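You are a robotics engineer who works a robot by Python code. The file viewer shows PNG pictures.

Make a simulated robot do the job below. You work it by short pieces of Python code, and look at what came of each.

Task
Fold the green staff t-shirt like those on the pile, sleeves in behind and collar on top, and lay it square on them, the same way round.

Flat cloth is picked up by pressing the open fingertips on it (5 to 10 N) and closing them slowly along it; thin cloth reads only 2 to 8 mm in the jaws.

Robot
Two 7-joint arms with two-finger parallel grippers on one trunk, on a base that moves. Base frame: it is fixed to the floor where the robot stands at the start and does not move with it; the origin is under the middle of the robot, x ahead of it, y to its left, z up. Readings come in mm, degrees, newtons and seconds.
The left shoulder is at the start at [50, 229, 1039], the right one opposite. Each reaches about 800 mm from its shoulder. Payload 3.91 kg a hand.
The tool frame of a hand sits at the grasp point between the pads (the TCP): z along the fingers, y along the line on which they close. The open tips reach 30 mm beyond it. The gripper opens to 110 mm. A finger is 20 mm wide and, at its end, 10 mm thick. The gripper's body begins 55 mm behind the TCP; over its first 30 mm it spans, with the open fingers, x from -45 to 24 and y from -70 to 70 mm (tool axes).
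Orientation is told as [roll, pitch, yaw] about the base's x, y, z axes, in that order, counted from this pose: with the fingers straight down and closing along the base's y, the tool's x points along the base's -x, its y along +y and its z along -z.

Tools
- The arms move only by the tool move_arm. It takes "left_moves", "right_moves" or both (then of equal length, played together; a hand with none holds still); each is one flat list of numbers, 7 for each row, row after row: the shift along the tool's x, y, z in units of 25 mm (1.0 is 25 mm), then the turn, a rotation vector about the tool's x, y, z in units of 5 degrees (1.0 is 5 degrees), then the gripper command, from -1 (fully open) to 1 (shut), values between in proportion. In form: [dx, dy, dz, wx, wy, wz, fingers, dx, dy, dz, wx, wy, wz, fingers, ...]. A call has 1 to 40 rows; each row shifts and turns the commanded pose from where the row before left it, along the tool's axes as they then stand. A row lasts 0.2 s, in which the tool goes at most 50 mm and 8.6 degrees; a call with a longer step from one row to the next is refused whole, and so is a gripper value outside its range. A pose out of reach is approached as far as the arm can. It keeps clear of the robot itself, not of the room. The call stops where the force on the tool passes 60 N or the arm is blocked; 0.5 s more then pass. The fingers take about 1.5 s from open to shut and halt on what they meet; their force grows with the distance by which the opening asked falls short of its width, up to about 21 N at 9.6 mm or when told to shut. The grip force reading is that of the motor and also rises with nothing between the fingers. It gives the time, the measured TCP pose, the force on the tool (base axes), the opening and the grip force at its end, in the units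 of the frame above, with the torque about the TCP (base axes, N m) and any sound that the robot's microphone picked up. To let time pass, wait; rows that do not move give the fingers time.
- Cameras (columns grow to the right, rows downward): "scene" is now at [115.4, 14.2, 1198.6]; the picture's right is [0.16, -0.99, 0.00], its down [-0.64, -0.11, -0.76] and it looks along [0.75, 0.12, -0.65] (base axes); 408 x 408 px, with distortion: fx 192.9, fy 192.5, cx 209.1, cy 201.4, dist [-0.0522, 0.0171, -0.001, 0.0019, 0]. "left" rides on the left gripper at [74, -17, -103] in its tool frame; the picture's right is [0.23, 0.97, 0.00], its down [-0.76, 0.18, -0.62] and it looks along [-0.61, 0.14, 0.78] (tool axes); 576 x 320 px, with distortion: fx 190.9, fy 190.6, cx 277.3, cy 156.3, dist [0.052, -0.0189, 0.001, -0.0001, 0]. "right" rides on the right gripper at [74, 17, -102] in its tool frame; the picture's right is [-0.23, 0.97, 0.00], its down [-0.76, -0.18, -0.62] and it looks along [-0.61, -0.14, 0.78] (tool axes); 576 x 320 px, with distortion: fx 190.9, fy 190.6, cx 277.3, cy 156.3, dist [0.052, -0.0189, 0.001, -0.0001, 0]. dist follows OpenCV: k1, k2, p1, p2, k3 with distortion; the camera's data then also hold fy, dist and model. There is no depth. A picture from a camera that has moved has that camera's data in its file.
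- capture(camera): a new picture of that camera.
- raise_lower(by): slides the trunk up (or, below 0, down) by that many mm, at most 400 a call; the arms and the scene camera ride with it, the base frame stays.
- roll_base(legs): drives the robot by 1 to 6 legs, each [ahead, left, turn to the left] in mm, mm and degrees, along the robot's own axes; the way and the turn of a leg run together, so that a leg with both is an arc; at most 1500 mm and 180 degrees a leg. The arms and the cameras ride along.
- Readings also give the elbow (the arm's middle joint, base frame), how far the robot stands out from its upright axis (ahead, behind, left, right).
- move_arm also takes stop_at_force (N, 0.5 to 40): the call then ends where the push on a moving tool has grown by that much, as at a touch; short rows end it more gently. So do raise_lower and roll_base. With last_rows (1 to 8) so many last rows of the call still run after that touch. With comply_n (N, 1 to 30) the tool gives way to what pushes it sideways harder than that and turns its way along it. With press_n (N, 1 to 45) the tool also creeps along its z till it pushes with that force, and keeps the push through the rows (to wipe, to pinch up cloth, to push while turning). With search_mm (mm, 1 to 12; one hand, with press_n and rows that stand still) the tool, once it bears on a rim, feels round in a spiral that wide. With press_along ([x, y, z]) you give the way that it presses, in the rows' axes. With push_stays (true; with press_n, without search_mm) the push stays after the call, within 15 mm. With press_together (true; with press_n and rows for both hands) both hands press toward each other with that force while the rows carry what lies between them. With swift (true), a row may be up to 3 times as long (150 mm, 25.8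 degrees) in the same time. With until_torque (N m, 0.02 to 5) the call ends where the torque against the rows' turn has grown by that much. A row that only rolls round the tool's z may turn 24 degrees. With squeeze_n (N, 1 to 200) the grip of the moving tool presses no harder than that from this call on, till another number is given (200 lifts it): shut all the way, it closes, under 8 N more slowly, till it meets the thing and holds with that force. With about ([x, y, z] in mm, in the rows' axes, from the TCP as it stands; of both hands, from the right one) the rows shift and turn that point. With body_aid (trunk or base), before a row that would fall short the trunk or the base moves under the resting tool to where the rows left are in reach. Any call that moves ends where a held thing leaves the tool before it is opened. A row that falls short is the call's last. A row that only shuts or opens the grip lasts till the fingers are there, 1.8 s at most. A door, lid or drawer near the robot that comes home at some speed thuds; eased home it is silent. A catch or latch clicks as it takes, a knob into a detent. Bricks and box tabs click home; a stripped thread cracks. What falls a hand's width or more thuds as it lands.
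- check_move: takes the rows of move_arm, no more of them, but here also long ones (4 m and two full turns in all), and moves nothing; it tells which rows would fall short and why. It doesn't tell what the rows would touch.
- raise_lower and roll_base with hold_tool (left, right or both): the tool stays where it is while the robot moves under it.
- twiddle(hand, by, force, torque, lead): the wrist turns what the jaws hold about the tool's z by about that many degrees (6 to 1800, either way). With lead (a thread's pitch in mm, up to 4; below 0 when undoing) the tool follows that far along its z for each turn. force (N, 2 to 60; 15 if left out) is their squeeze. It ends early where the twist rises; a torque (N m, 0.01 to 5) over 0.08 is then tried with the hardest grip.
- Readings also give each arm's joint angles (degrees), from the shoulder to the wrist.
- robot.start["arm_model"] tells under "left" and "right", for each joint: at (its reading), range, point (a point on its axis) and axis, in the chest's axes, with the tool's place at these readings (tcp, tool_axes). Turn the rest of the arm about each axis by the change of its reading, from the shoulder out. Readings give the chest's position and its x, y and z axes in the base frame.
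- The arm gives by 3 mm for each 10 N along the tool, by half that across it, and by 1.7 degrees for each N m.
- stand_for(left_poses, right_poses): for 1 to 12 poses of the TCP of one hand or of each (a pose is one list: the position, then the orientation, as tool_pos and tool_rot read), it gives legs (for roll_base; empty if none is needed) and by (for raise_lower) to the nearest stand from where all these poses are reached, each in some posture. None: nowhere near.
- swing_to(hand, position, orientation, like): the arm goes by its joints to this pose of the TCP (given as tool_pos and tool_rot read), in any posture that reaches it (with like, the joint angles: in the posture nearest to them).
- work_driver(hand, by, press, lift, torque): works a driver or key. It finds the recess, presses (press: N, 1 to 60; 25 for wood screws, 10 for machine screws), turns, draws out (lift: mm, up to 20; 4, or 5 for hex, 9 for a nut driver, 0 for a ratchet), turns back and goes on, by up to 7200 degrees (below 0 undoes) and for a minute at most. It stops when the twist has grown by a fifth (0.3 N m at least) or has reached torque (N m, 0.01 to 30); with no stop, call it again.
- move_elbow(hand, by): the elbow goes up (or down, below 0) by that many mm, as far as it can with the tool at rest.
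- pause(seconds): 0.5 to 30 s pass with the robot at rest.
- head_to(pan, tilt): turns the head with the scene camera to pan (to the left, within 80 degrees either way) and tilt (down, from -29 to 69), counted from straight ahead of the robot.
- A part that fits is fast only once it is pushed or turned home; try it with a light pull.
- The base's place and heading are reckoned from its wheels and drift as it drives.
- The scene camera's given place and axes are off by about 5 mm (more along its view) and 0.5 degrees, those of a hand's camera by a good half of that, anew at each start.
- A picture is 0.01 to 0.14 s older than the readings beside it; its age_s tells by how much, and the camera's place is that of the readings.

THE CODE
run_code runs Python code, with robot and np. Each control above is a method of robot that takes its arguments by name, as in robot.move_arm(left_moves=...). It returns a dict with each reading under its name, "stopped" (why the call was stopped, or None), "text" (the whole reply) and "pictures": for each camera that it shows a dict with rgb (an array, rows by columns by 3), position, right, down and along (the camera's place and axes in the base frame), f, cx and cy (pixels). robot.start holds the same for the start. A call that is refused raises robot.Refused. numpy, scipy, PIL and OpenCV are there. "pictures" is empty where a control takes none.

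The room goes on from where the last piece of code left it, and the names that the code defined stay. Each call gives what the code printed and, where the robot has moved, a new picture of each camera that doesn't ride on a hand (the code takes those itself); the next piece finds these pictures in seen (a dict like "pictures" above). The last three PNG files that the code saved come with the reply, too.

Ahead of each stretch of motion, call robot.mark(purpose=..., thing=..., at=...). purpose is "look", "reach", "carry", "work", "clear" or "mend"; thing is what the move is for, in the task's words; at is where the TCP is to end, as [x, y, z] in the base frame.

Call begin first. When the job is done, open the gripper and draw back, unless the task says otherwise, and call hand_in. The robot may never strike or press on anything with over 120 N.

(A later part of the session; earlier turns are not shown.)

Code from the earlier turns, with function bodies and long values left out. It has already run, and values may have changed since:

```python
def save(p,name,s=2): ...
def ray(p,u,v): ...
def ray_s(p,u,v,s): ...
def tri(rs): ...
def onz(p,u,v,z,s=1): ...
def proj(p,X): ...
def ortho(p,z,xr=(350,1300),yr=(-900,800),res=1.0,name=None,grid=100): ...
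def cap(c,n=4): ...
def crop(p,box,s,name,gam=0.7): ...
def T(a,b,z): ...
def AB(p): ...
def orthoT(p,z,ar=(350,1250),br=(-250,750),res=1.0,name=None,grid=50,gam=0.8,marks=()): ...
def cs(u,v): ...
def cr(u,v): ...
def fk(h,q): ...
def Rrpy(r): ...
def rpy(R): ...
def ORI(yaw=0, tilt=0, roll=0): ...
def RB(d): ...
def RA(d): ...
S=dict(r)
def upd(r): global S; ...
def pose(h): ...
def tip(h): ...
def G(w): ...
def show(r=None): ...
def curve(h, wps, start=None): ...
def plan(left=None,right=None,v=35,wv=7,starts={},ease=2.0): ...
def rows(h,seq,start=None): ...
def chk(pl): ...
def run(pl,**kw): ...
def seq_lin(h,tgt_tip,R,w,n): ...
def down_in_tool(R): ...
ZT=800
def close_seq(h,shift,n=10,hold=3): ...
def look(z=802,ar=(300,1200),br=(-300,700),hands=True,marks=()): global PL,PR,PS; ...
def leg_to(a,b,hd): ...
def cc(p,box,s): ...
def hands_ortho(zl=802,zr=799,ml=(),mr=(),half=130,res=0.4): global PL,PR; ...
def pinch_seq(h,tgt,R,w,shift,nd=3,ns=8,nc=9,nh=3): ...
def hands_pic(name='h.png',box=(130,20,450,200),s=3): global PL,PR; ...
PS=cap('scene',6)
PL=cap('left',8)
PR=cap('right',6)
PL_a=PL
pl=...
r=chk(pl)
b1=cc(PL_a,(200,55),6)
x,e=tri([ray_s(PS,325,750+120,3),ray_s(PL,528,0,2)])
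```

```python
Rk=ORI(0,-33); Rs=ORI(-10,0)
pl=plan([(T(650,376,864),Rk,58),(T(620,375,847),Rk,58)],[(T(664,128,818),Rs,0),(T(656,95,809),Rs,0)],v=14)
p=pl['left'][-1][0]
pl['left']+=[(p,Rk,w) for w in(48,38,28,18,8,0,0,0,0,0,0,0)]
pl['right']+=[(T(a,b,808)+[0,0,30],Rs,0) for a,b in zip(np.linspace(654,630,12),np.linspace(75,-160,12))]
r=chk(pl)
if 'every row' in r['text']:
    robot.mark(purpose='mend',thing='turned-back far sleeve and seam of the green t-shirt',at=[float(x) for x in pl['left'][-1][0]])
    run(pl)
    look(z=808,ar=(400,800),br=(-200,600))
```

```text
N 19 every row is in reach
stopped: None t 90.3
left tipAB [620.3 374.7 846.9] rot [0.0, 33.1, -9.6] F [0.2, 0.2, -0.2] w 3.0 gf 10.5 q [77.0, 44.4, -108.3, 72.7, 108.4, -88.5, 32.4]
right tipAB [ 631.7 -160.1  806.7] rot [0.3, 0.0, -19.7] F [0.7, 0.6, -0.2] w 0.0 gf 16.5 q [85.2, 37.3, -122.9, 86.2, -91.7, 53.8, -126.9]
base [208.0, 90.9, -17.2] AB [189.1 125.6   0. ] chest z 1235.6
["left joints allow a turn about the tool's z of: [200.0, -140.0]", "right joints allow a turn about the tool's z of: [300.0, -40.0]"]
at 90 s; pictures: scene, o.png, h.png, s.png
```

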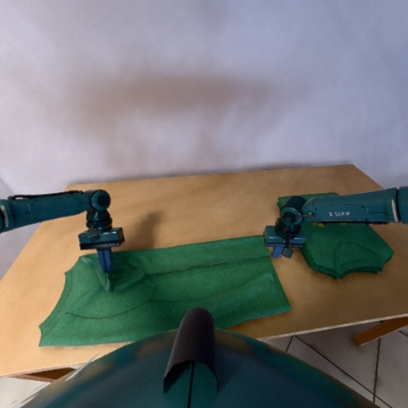

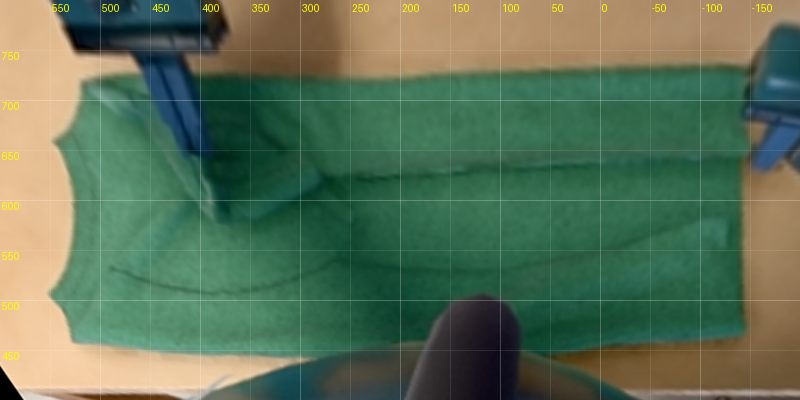

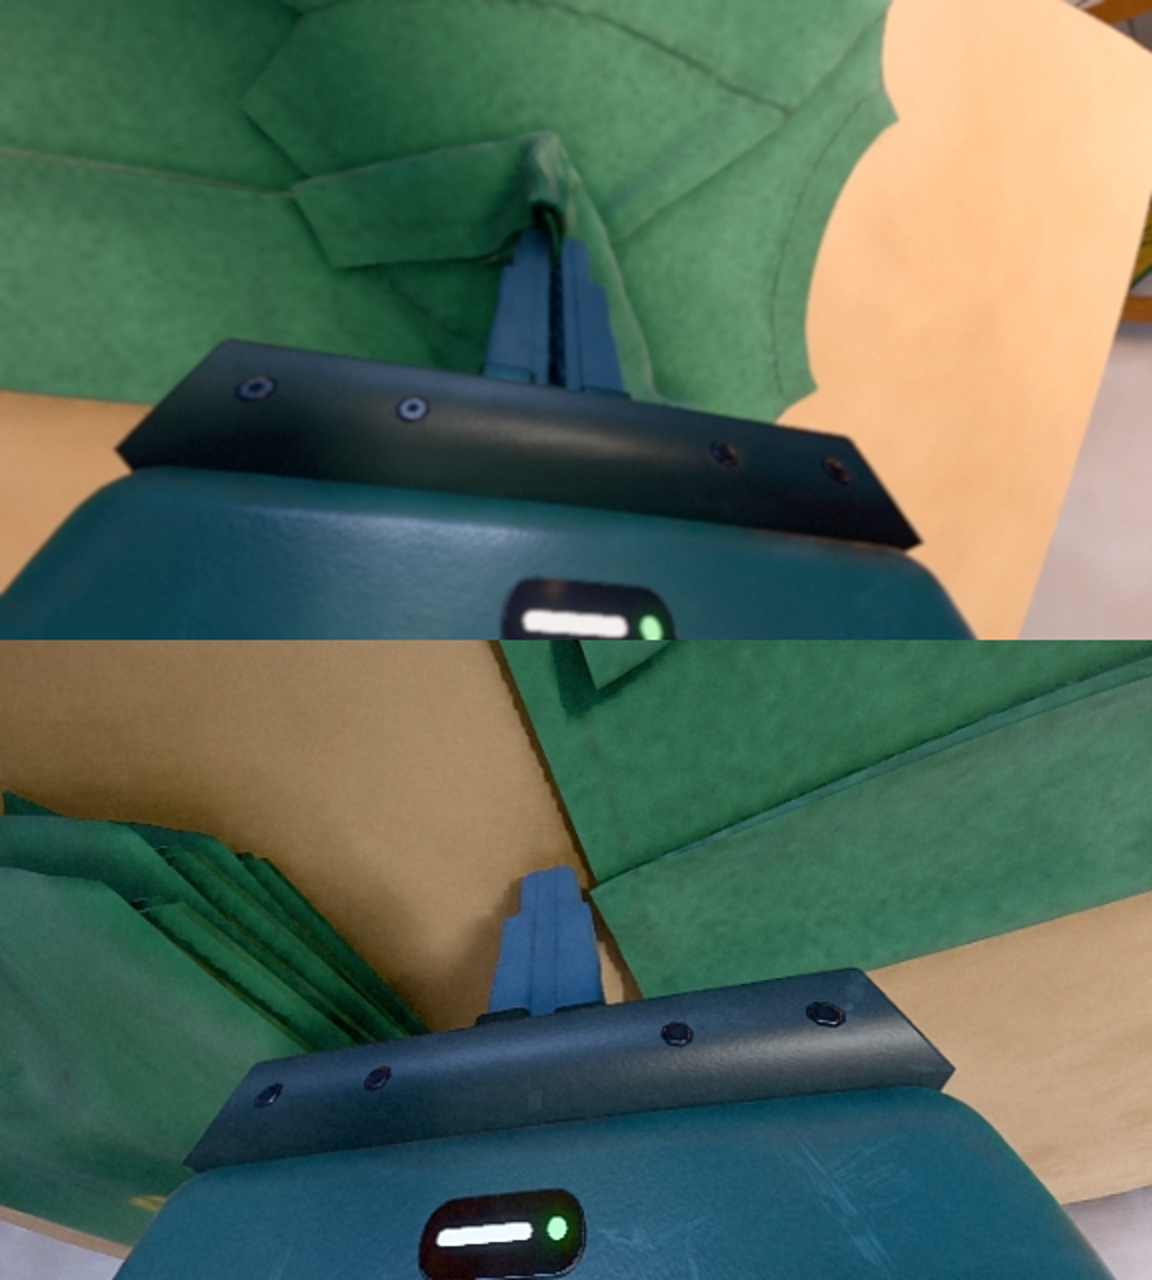

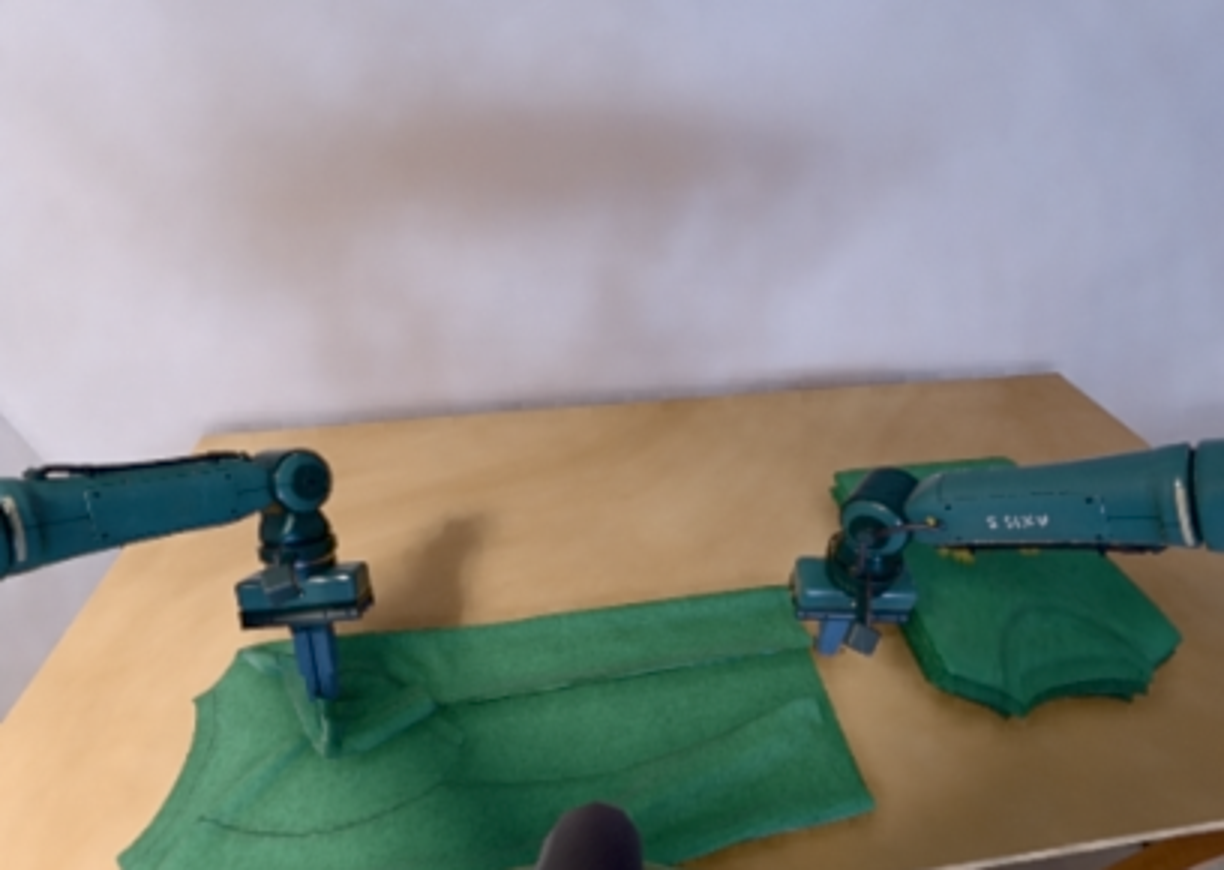

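```python
pl=plan([(T(595,374,872),ORI(0,-3),0),(T(562,373,868),ORI(0,25),0),(T(538,372,842),ORI(0,52),0)],
        [(T(645,-155,832),ORI(-7,0),15),(T(675,-130,848),ORI(-3,0),32),(T(692,-105,850),ORI(0,0),46)],v=22,wv=7)
r=chk(pl)
if 'every row' in r['text']:
    robot.mark(purpose='mend',thing='turned-back far sleeve of the green t-shirt',at=[float(x) for x in pl['left'][-1][0]])
    run(pl)
    look(z=808,ar=(400,800),br=(-200,600))
```

```text
N 15 every row is in reach
stopped: None t 93.6
left tipAB [538.1 372.6 842.1] rot [0.0, -52.1, -10.2] F [0.4, 0.2, 0.2] w 2.7 gf 9.7 q [50.1, 70.3, -123.5, 133.9, -32.7, -76.4, 119.1]
right tipAB [ 692.5 -105.3  850.2] rot [-0.2, 0.0, -10.1] F [0.2, 0.1, -0.5] w 45.9 gf 0.1 q [87.6, 25.7, -118.3, 74.9, -84.1, 61.3, -139.0]
base [208.0, 90.9, -17.2] AB [189.1 125.6   0. ] chest z 1234.2
["left joints allow a turn about the tool's z of: [300.0, -60.0]", "right joints allow a turn about the tool's z of: [310.0, -30.0]"]
at 94 s; pictures: scene, o.png, h.png, s.png
```

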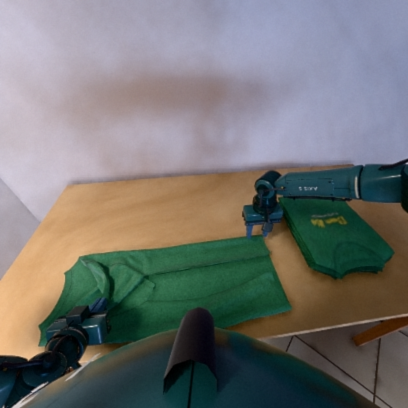

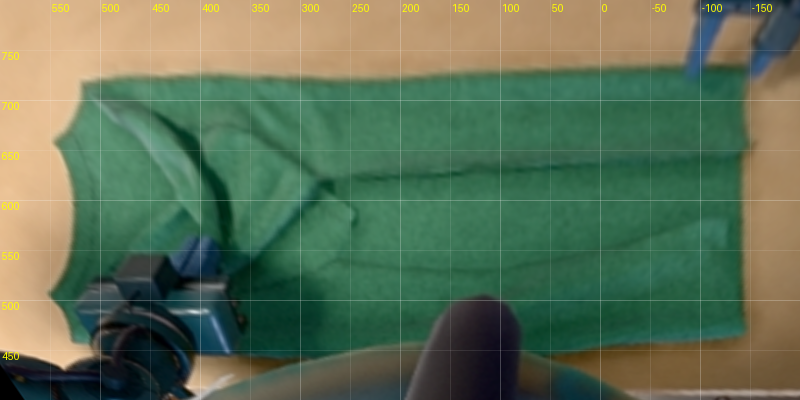

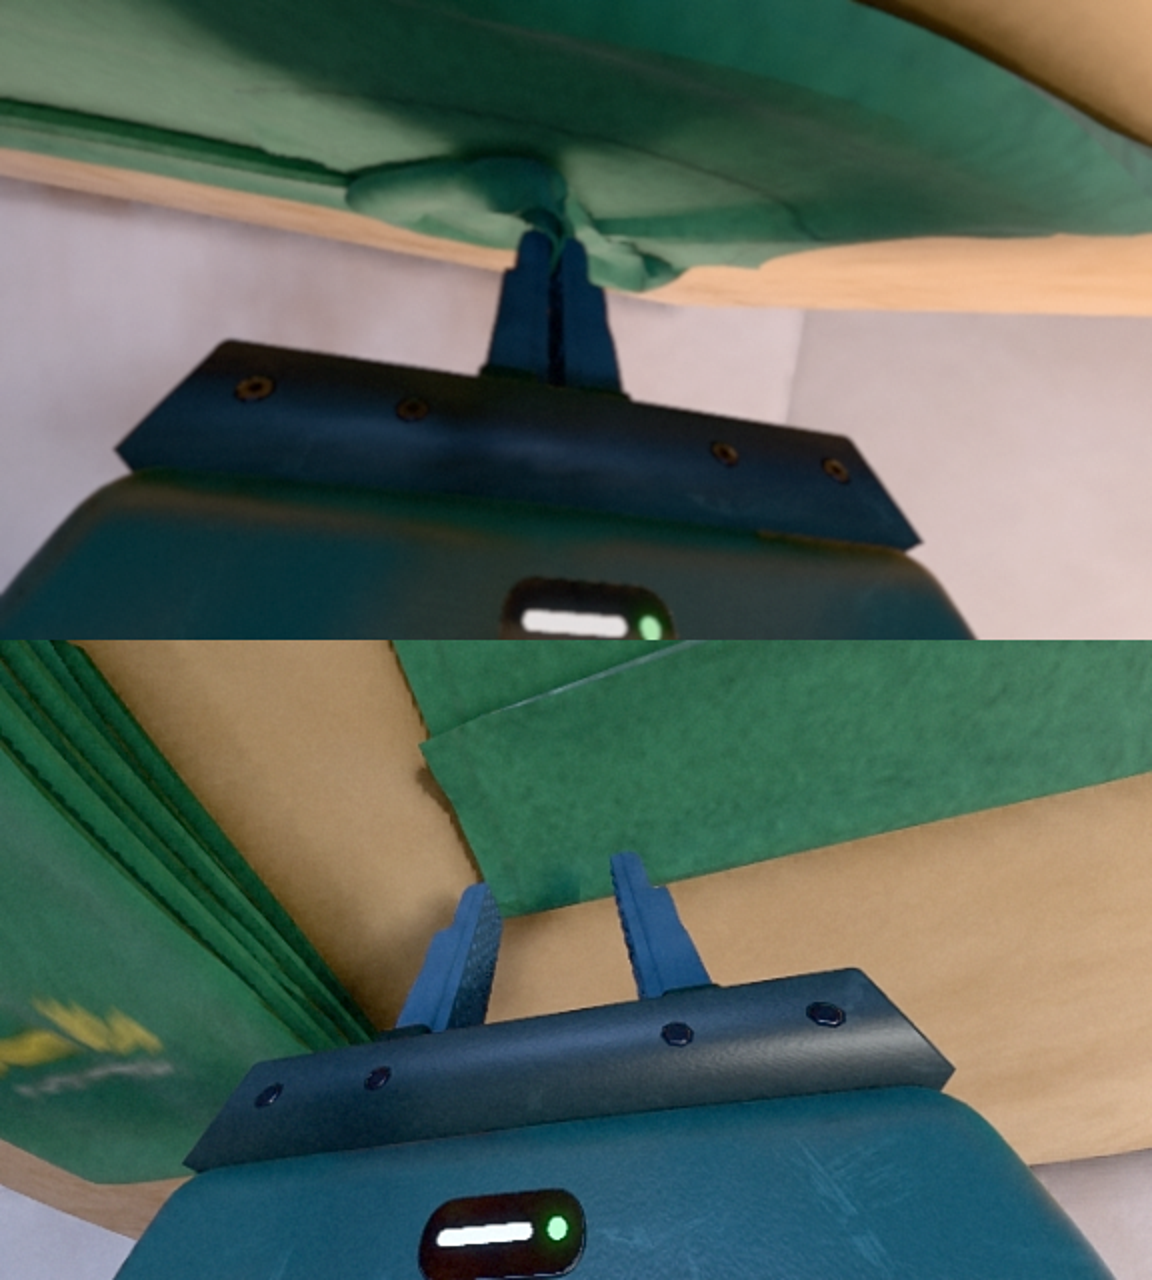

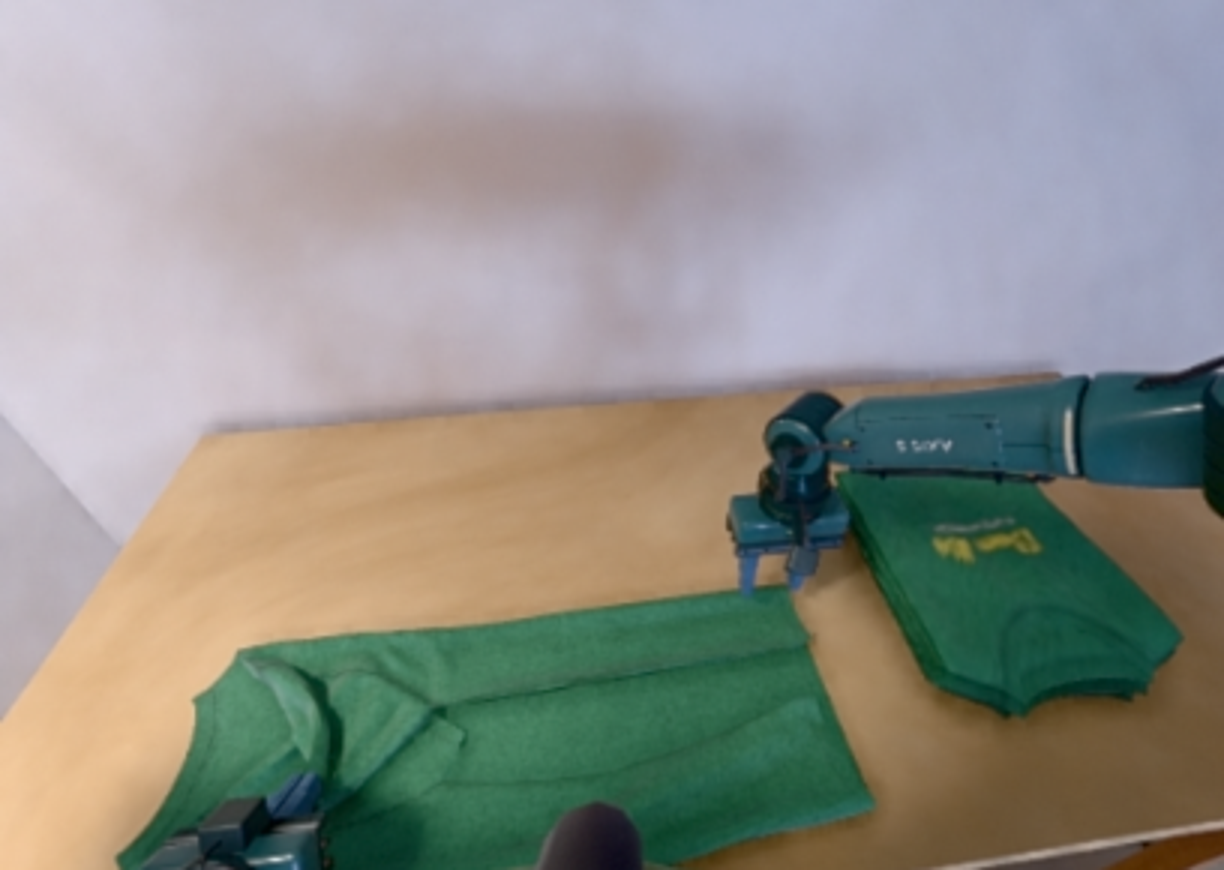

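```python
pl=plan([(T(520,374,836),ORI(0,52),0),(T(516,374,838),ORI(0,50),40),(T(520,345,895),ORI(0,8),30)],v=22,wv=7)
r=chk(pl)
if 'every row' in r['text']:
    robot.mark(purpose='clear',thing='far sleeve of the green t-shirt',at=[float(x) for x in pl['left'][-1][0]])
    run(pl)
    look(z=808,ar=(400,800),br=(-200,600))
    orthoT(PL,812,ar=(440,780),br=(200,580),res=0.35,name='o2.png',gam=0.6)
```

```text
N 12 every row is in reach
stopped: None t 97.0
left tipAB [519.6 344.3 895.3] rot [0.2, -8.1, -10.1] F [-0.2, 0.4, -0.2] w 30.0 gf 0.1 q [76.1, 72.5, -106.3, 139.0, 55.9, -73.1, 80.1]
right tipAB [ 692.3 -105.3  850.2] rot [-0.2, 0.0, -10.1] F [0.3, 0.2, -0.2] w 45.9 gf 0.1 q [87.7, 25.8, -118.3, 74.9, -84.1, 61.3, -138.9]
base [208.0, 90.9, -17.2] AB [189.1 125.6   0. ] chest z 1234.2
["left joints allow a turn about the tool's z of: [260.0, -90.0]"]
at 97 s; pictures: scene, h.png, s.png, o2.png
```

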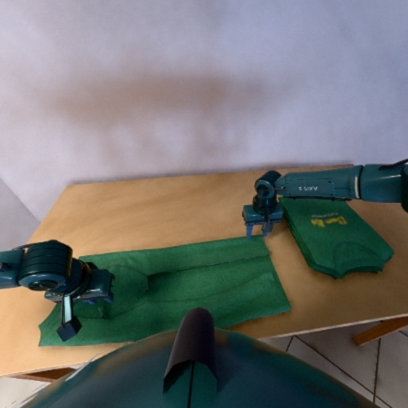

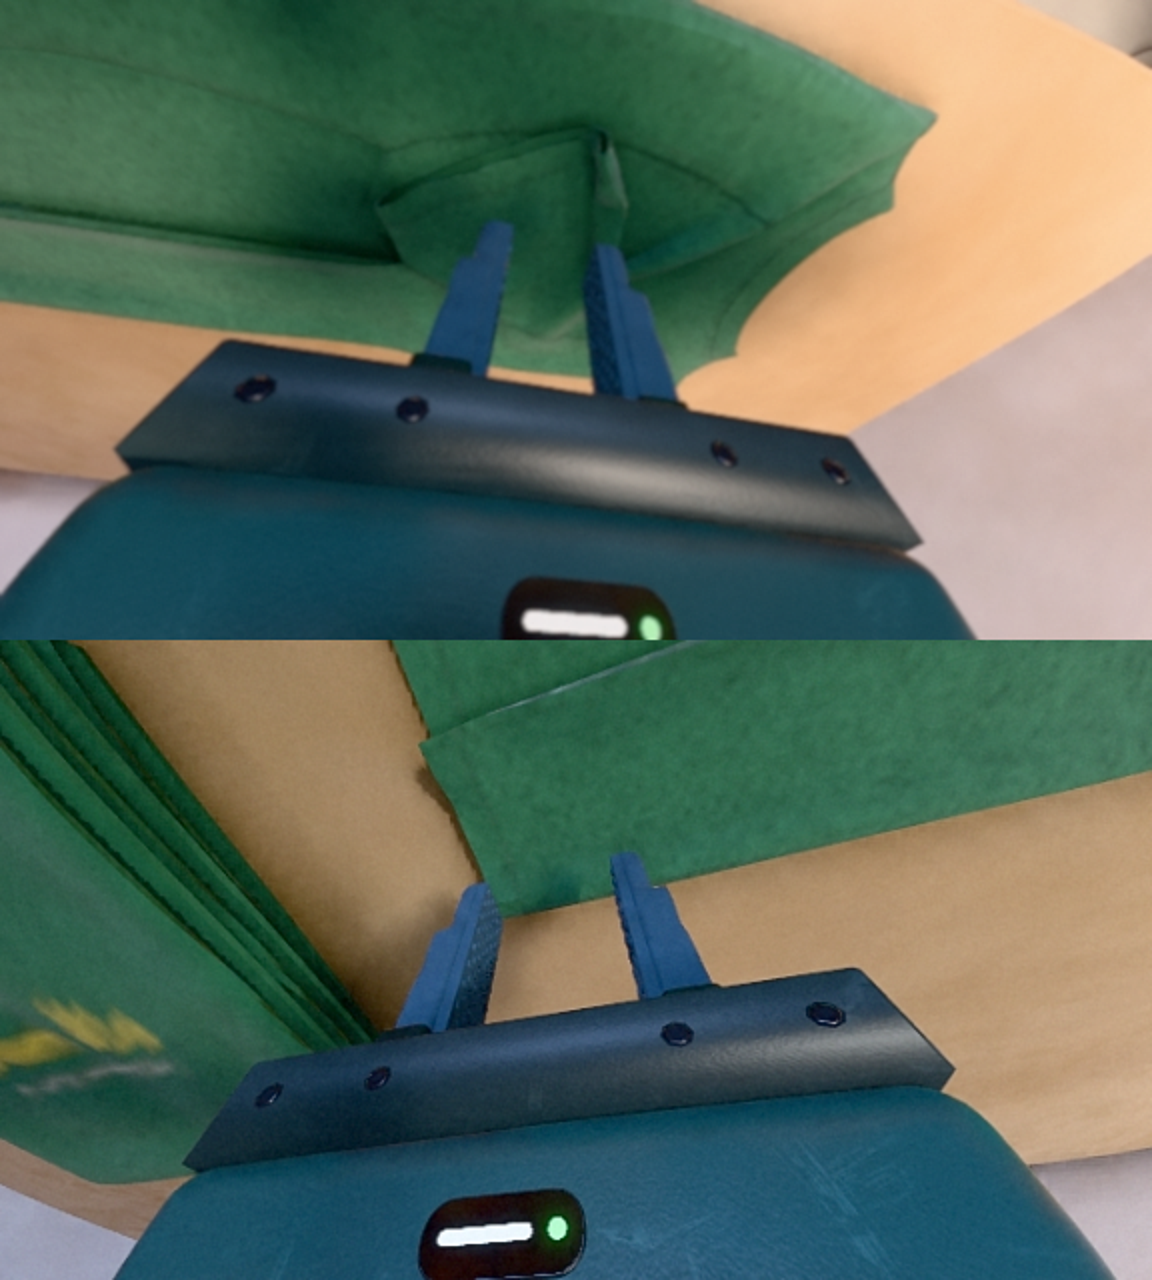

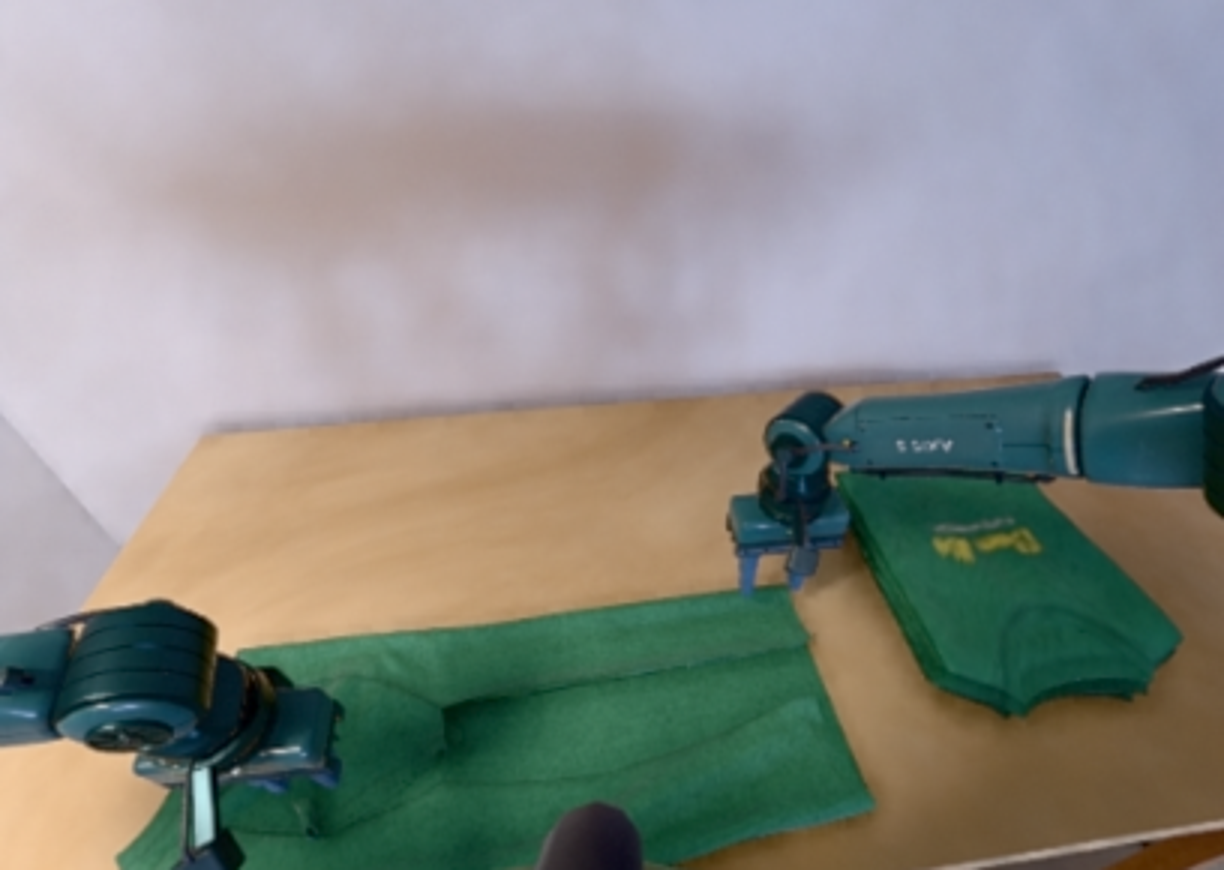

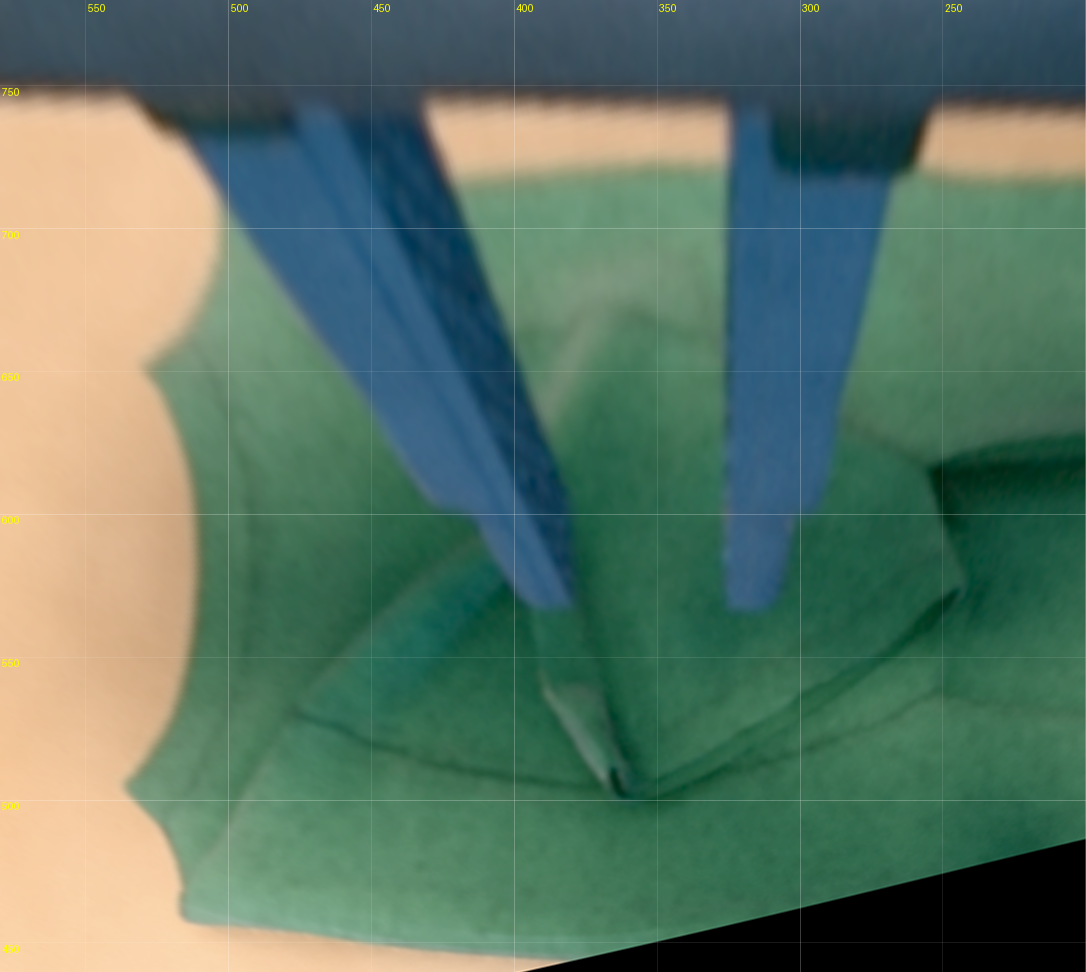

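```python
pl=plan([(T(610,385,880),ORI(0,-5),14),(T(690,425,842),ORI(0,-15),0)],v=35,wv=7)
r=chk(pl)
if 'every row' in r['text']:
    robot.mark(purpose='mend',thing='rolled edge of the far sleeve of the green t-shirt',at=[float(x) for x in pl['left'][-1][0]])
    run(pl)
    PL=cap('left',4);PS=cap('scene',6)
    orthoT(PL,812,ar=(480,780),br=(240,580),res=0.35,name='o2.png',gam=0.6)
    crop(PS,(35,235,175,345),8,'c1.png',0.6)
```

```text
N 8 every row is in reach
stopped: None t 99.1
left tipAB [690.1 424.6 841.7] rot [-0.5, 15.3, -9.8] F [0.2, 0.2, -0.3] w 0.0 gf 16.0 q [75.5, 50.2, -101.4, 71.2, 96.2, -79.0, 27.3]
right tipAB [ 692.3 -105.3  850.2] rot [-0.2, 0.0, -10.1] F [0.3, 0.0, -0.1] w 45.9 gf 0.0 q [87.6, 25.7, -118.3, 74.9, -84.1, 61.2, -138.9]
base [208.0, 90.9, -17.2] AB [189.1 125.6   0. ] chest z 1234.6
["left joints allow a turn about the tool's z of: [200.0, -140.0]"]
at 99 s; pictures: scene, o2.png, c1.png
```

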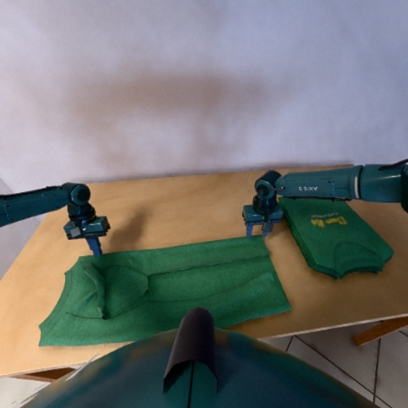

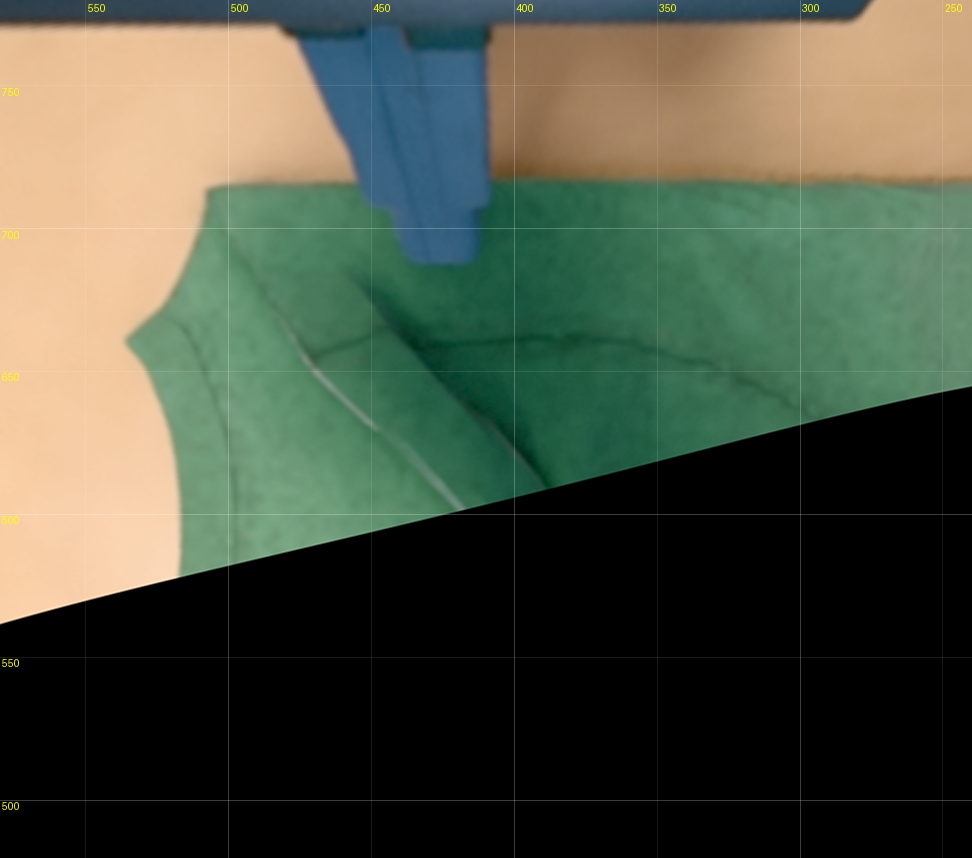

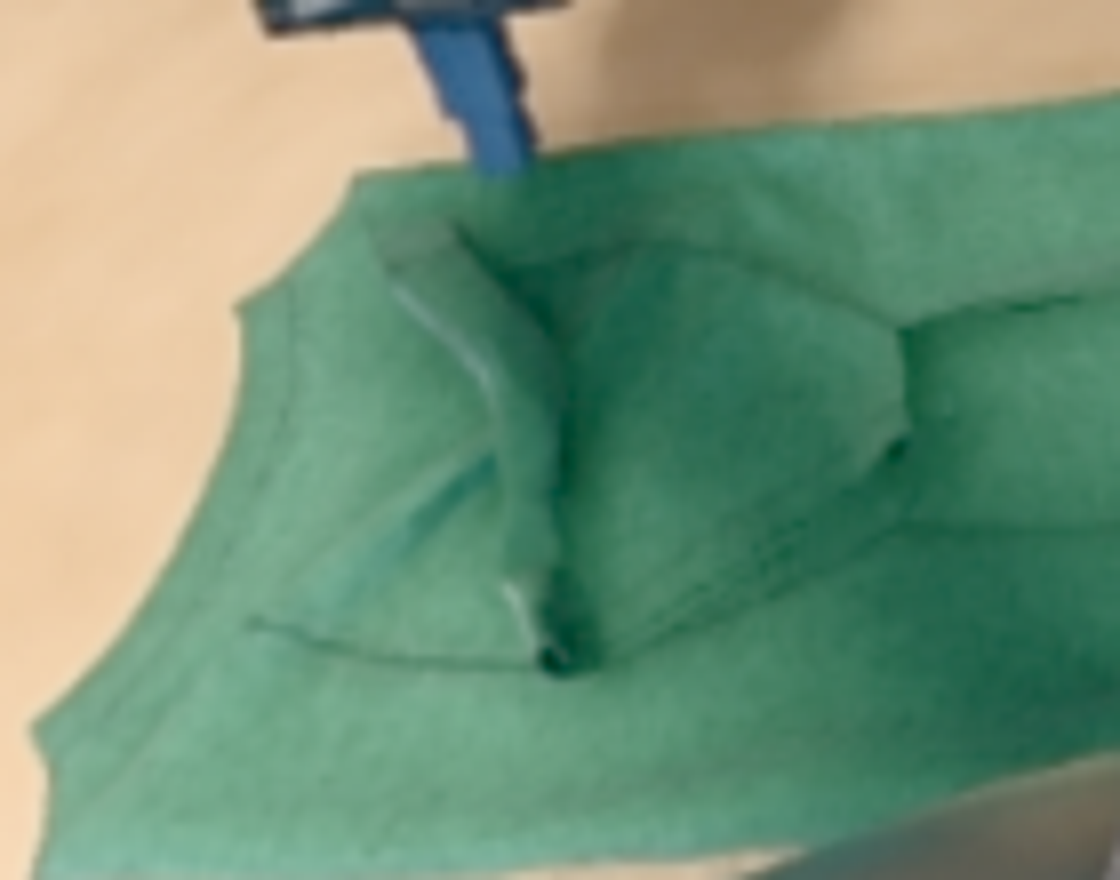

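```python
Rv=ORI(-52,0)
pl=plan([(T(648,372,845),ORI(-35,-5),38),(T(612,358,819),Rv,48),(T(586,398,816),Rv,48),(T(560,437,817),Rv,48),(T(535,420,875),ORI(-35,0),48)],v=20,wv=7.5)
r=chk(pl)
if 'every row' in r['text']:
    robot.mark(purpose='mend',thing='rolled edge of the far sleeve of the green t-shirt',at=[float(x) for x in pl['left'][-1][0]])
    run(pl)
    PL=cap('left',4);PS=cap('scene',6)
    orthoT(PL,812,ar=(440,780),br=(200,580),res=0.35,name='o2.png',gam=0.6)
    save(PL,'l.png',2)
```

```text
N 18 every row is in reach
stopped: None t 103.1
left tipAB [534.6 421.2 874.9] rot [0.3, 0.2, -45.3] F [0.2, 0.0, -0.4] w 48.6 gf 0.1 q [77.5, 81.5, -107.3, 126.7, 69.4, -68.1, 21.5]
right tipAB [ 692.3 -105.4  850.1] rot [-0.2, 0.0, -10.1] F [0.6, 0.1, -0.3] w 45.9 gf 0.1 q [87.6, 25.8, -118.3, 74.9, -84.1, 61.3, -138.9]
base [208.0, 90.9, -17.2] AB [189.1 125.6   0. ] chest z 1234.3
["left joints allow a turn about the tool's z of: [190.0, -150.0]"]
at 103 s; pictures: scene, o2.png, l.png
```

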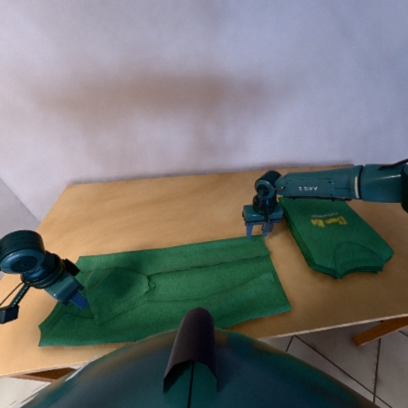

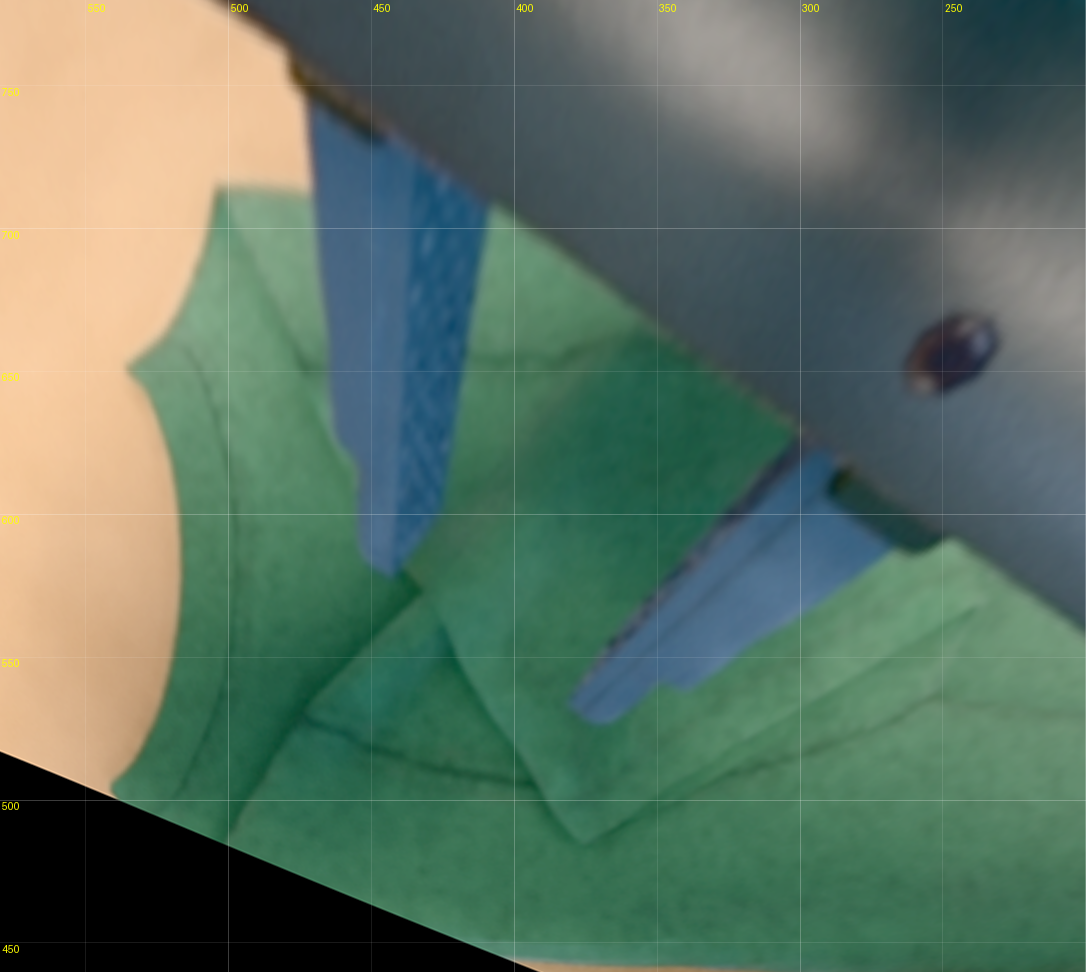

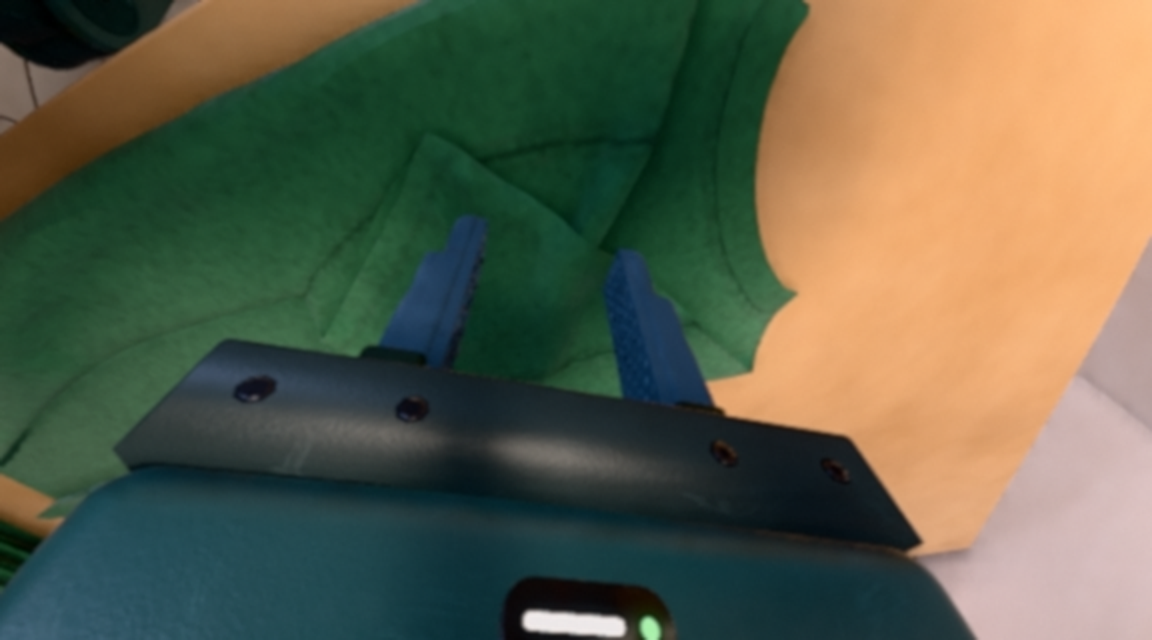

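```python
def handcam(h,tipAB,rot):
    R=Rrpy(rot); p=T(*tipAB)-30*R[:,2]; ref=dict(PL if h=='left' else PR)
    sg=1 if h=='left' else -1
    ref.update(position=p+R@np.array([74,-17*sg,-103]),right=R@np.array([.226*sg,.974,0]),down=R@np.array([-.764,.18*sg,-.62]),along=R@np.array([-.604,.14*sg,.785])); return ref
cl=handcam('left',(461.5,367.9,956.7),[0.3,14.7,-9.5]); cr_=handcam('right',(452.6,-79.1,878.8),[-0.1,15.1,-9.7])
def inrob(X,x=208.,y=90.8,h=-17.2):
    h=np.radians(h); d=X[:2]-[x,y]; return np.array([d[0]*np.cos(h)+d[1]*np.sin(h),-d[0]*np.sin(h)+d[1]*np.cos(h),X[2]]).round()
for n,c,u,v in[('Lwheel in',cl,425,85),('Lwheel out',cl,495,105),('Lwheel out back',cl,525,10),('Rwheel out',cr_,550,105),('Rwheel in',cr_,622,105)]:
    print(n,[inrob(onz(c,u,v,z,2)) for z in(50,100,200,400)])
x,e=tri([ray_s(cl,290,45,2),ray_s(cr_,800,75,2)]);print('mid',inrob(x),e)
print(S['stands out'])
PS=cap('scene',6); orthoT(PS,810,ar=(400,800),br=(-200,620),res=0.7,name='o.png')
```

```text
Lwheel in [array([178., -11.,  50.]), array([179.,   2., 100.]), array([181.,  27., 200.]), array([187.,  76., 400.])]
Lwheel out [array([159., 150.,  50.]), array([161., 155., 100.]), array([165., 165., 200.]), array([174., 184., 400.])]
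Lwheel out back [array([-38., 160.,  50.]), array([-26., 165., 100.]), array([ -3., 173., 200.]), array([ 43., 191., 400.])]
Rwheel out [array([ 161., -219.,   50.]), array([ 166., -216.,  100.]), array([ 175., -210.,  200.]), array([ 192., -197.,  400.])]
Rwheel in [array([177., -61.,  50.]), array([180., -66., 100.]), array([188., -76., 200.]), array([202., -95., 400.])]
mid [211.  19. 653.] [4.2, 4.2]
[580.0, 300.0, 600.0, 420.0]
at 103 s; pictures: o.png
```

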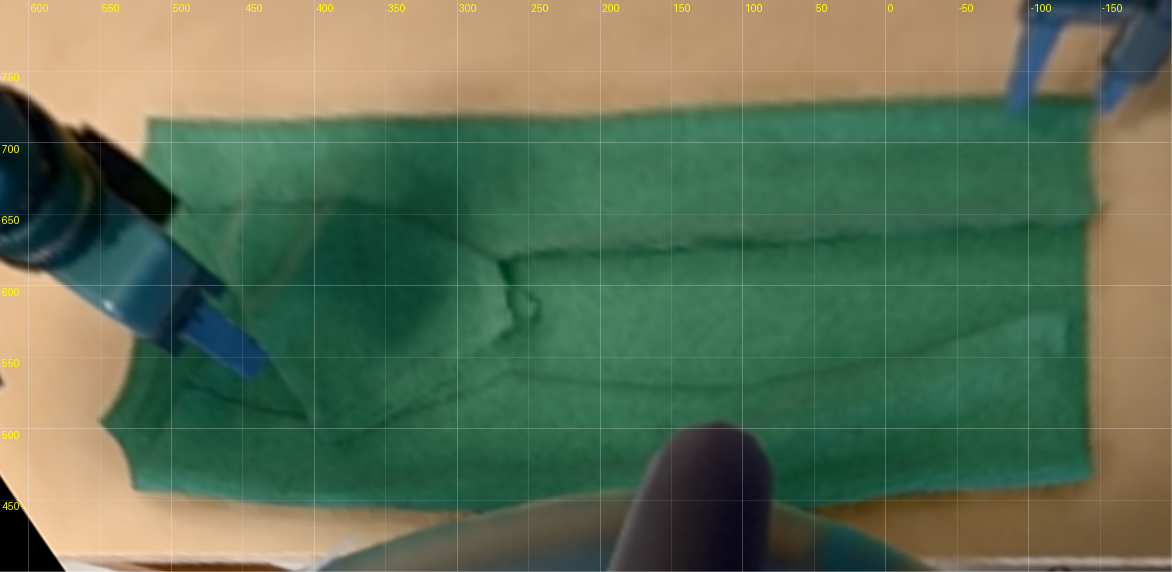

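```python
R00=ORI(0,0)
pl=plan([(T(515,160,885),ORI(-15,0),45),(T(494,-80,862),R00,42),(T(492,-106,832),R00,42)],
        [(T(694,-106,846),R00,44),(T(696,-106,838),R00,42),(T(698,-107,829),R00,42)],v=42,wv=7.5)
r=chk(pl)
if 'every row' in r['text']:
    robot.mark(purpose='reach',thing='hem corners of the green t-shirt',at=[float(x) for x in pl['left'][-1][0]])
    run(pl); hands_ortho(zl=806,zr=803,half=100,res=0.32)
    PS=cap('scene',6); orthoT(PS,810,ar=(400,800),br=(-200,620),res=0.7,name='o.png'); save(PL,'l.png',2)
```

```text
N 16 every row is in reach
stopped: None t 106.7
left tipAB [ 492.3 -106.5  831.8] rot [0.2, -0.2, -10.1] F [0.3, 0.1, 0.2] w 42.6 gf 0.0 q [64.9, -20.6, -99.6, 64.7, 68.5, -80.3, 96.3]
right tipAB [ 698.6 -107.   829.1] rot [-0.2, 0.0, -10.1] F [-0.3, 0.2, -0.3] w 42.9 gf 0.0 q [84.8, 24.0, -118.3, 70.5, -84.1, 59.9, -141.0]
base [208.0, 90.9, -17.2] AB [189.1 125.6   0. ] chest z 1233.7
["left joints allow a turn about the tool's z of: [270.0, -80.0]", "right joints allow a turn about the tool's z of: [320.0, -30.0]"]
at 107 s; pictures: scene, ho.png, o.png, l.png
```

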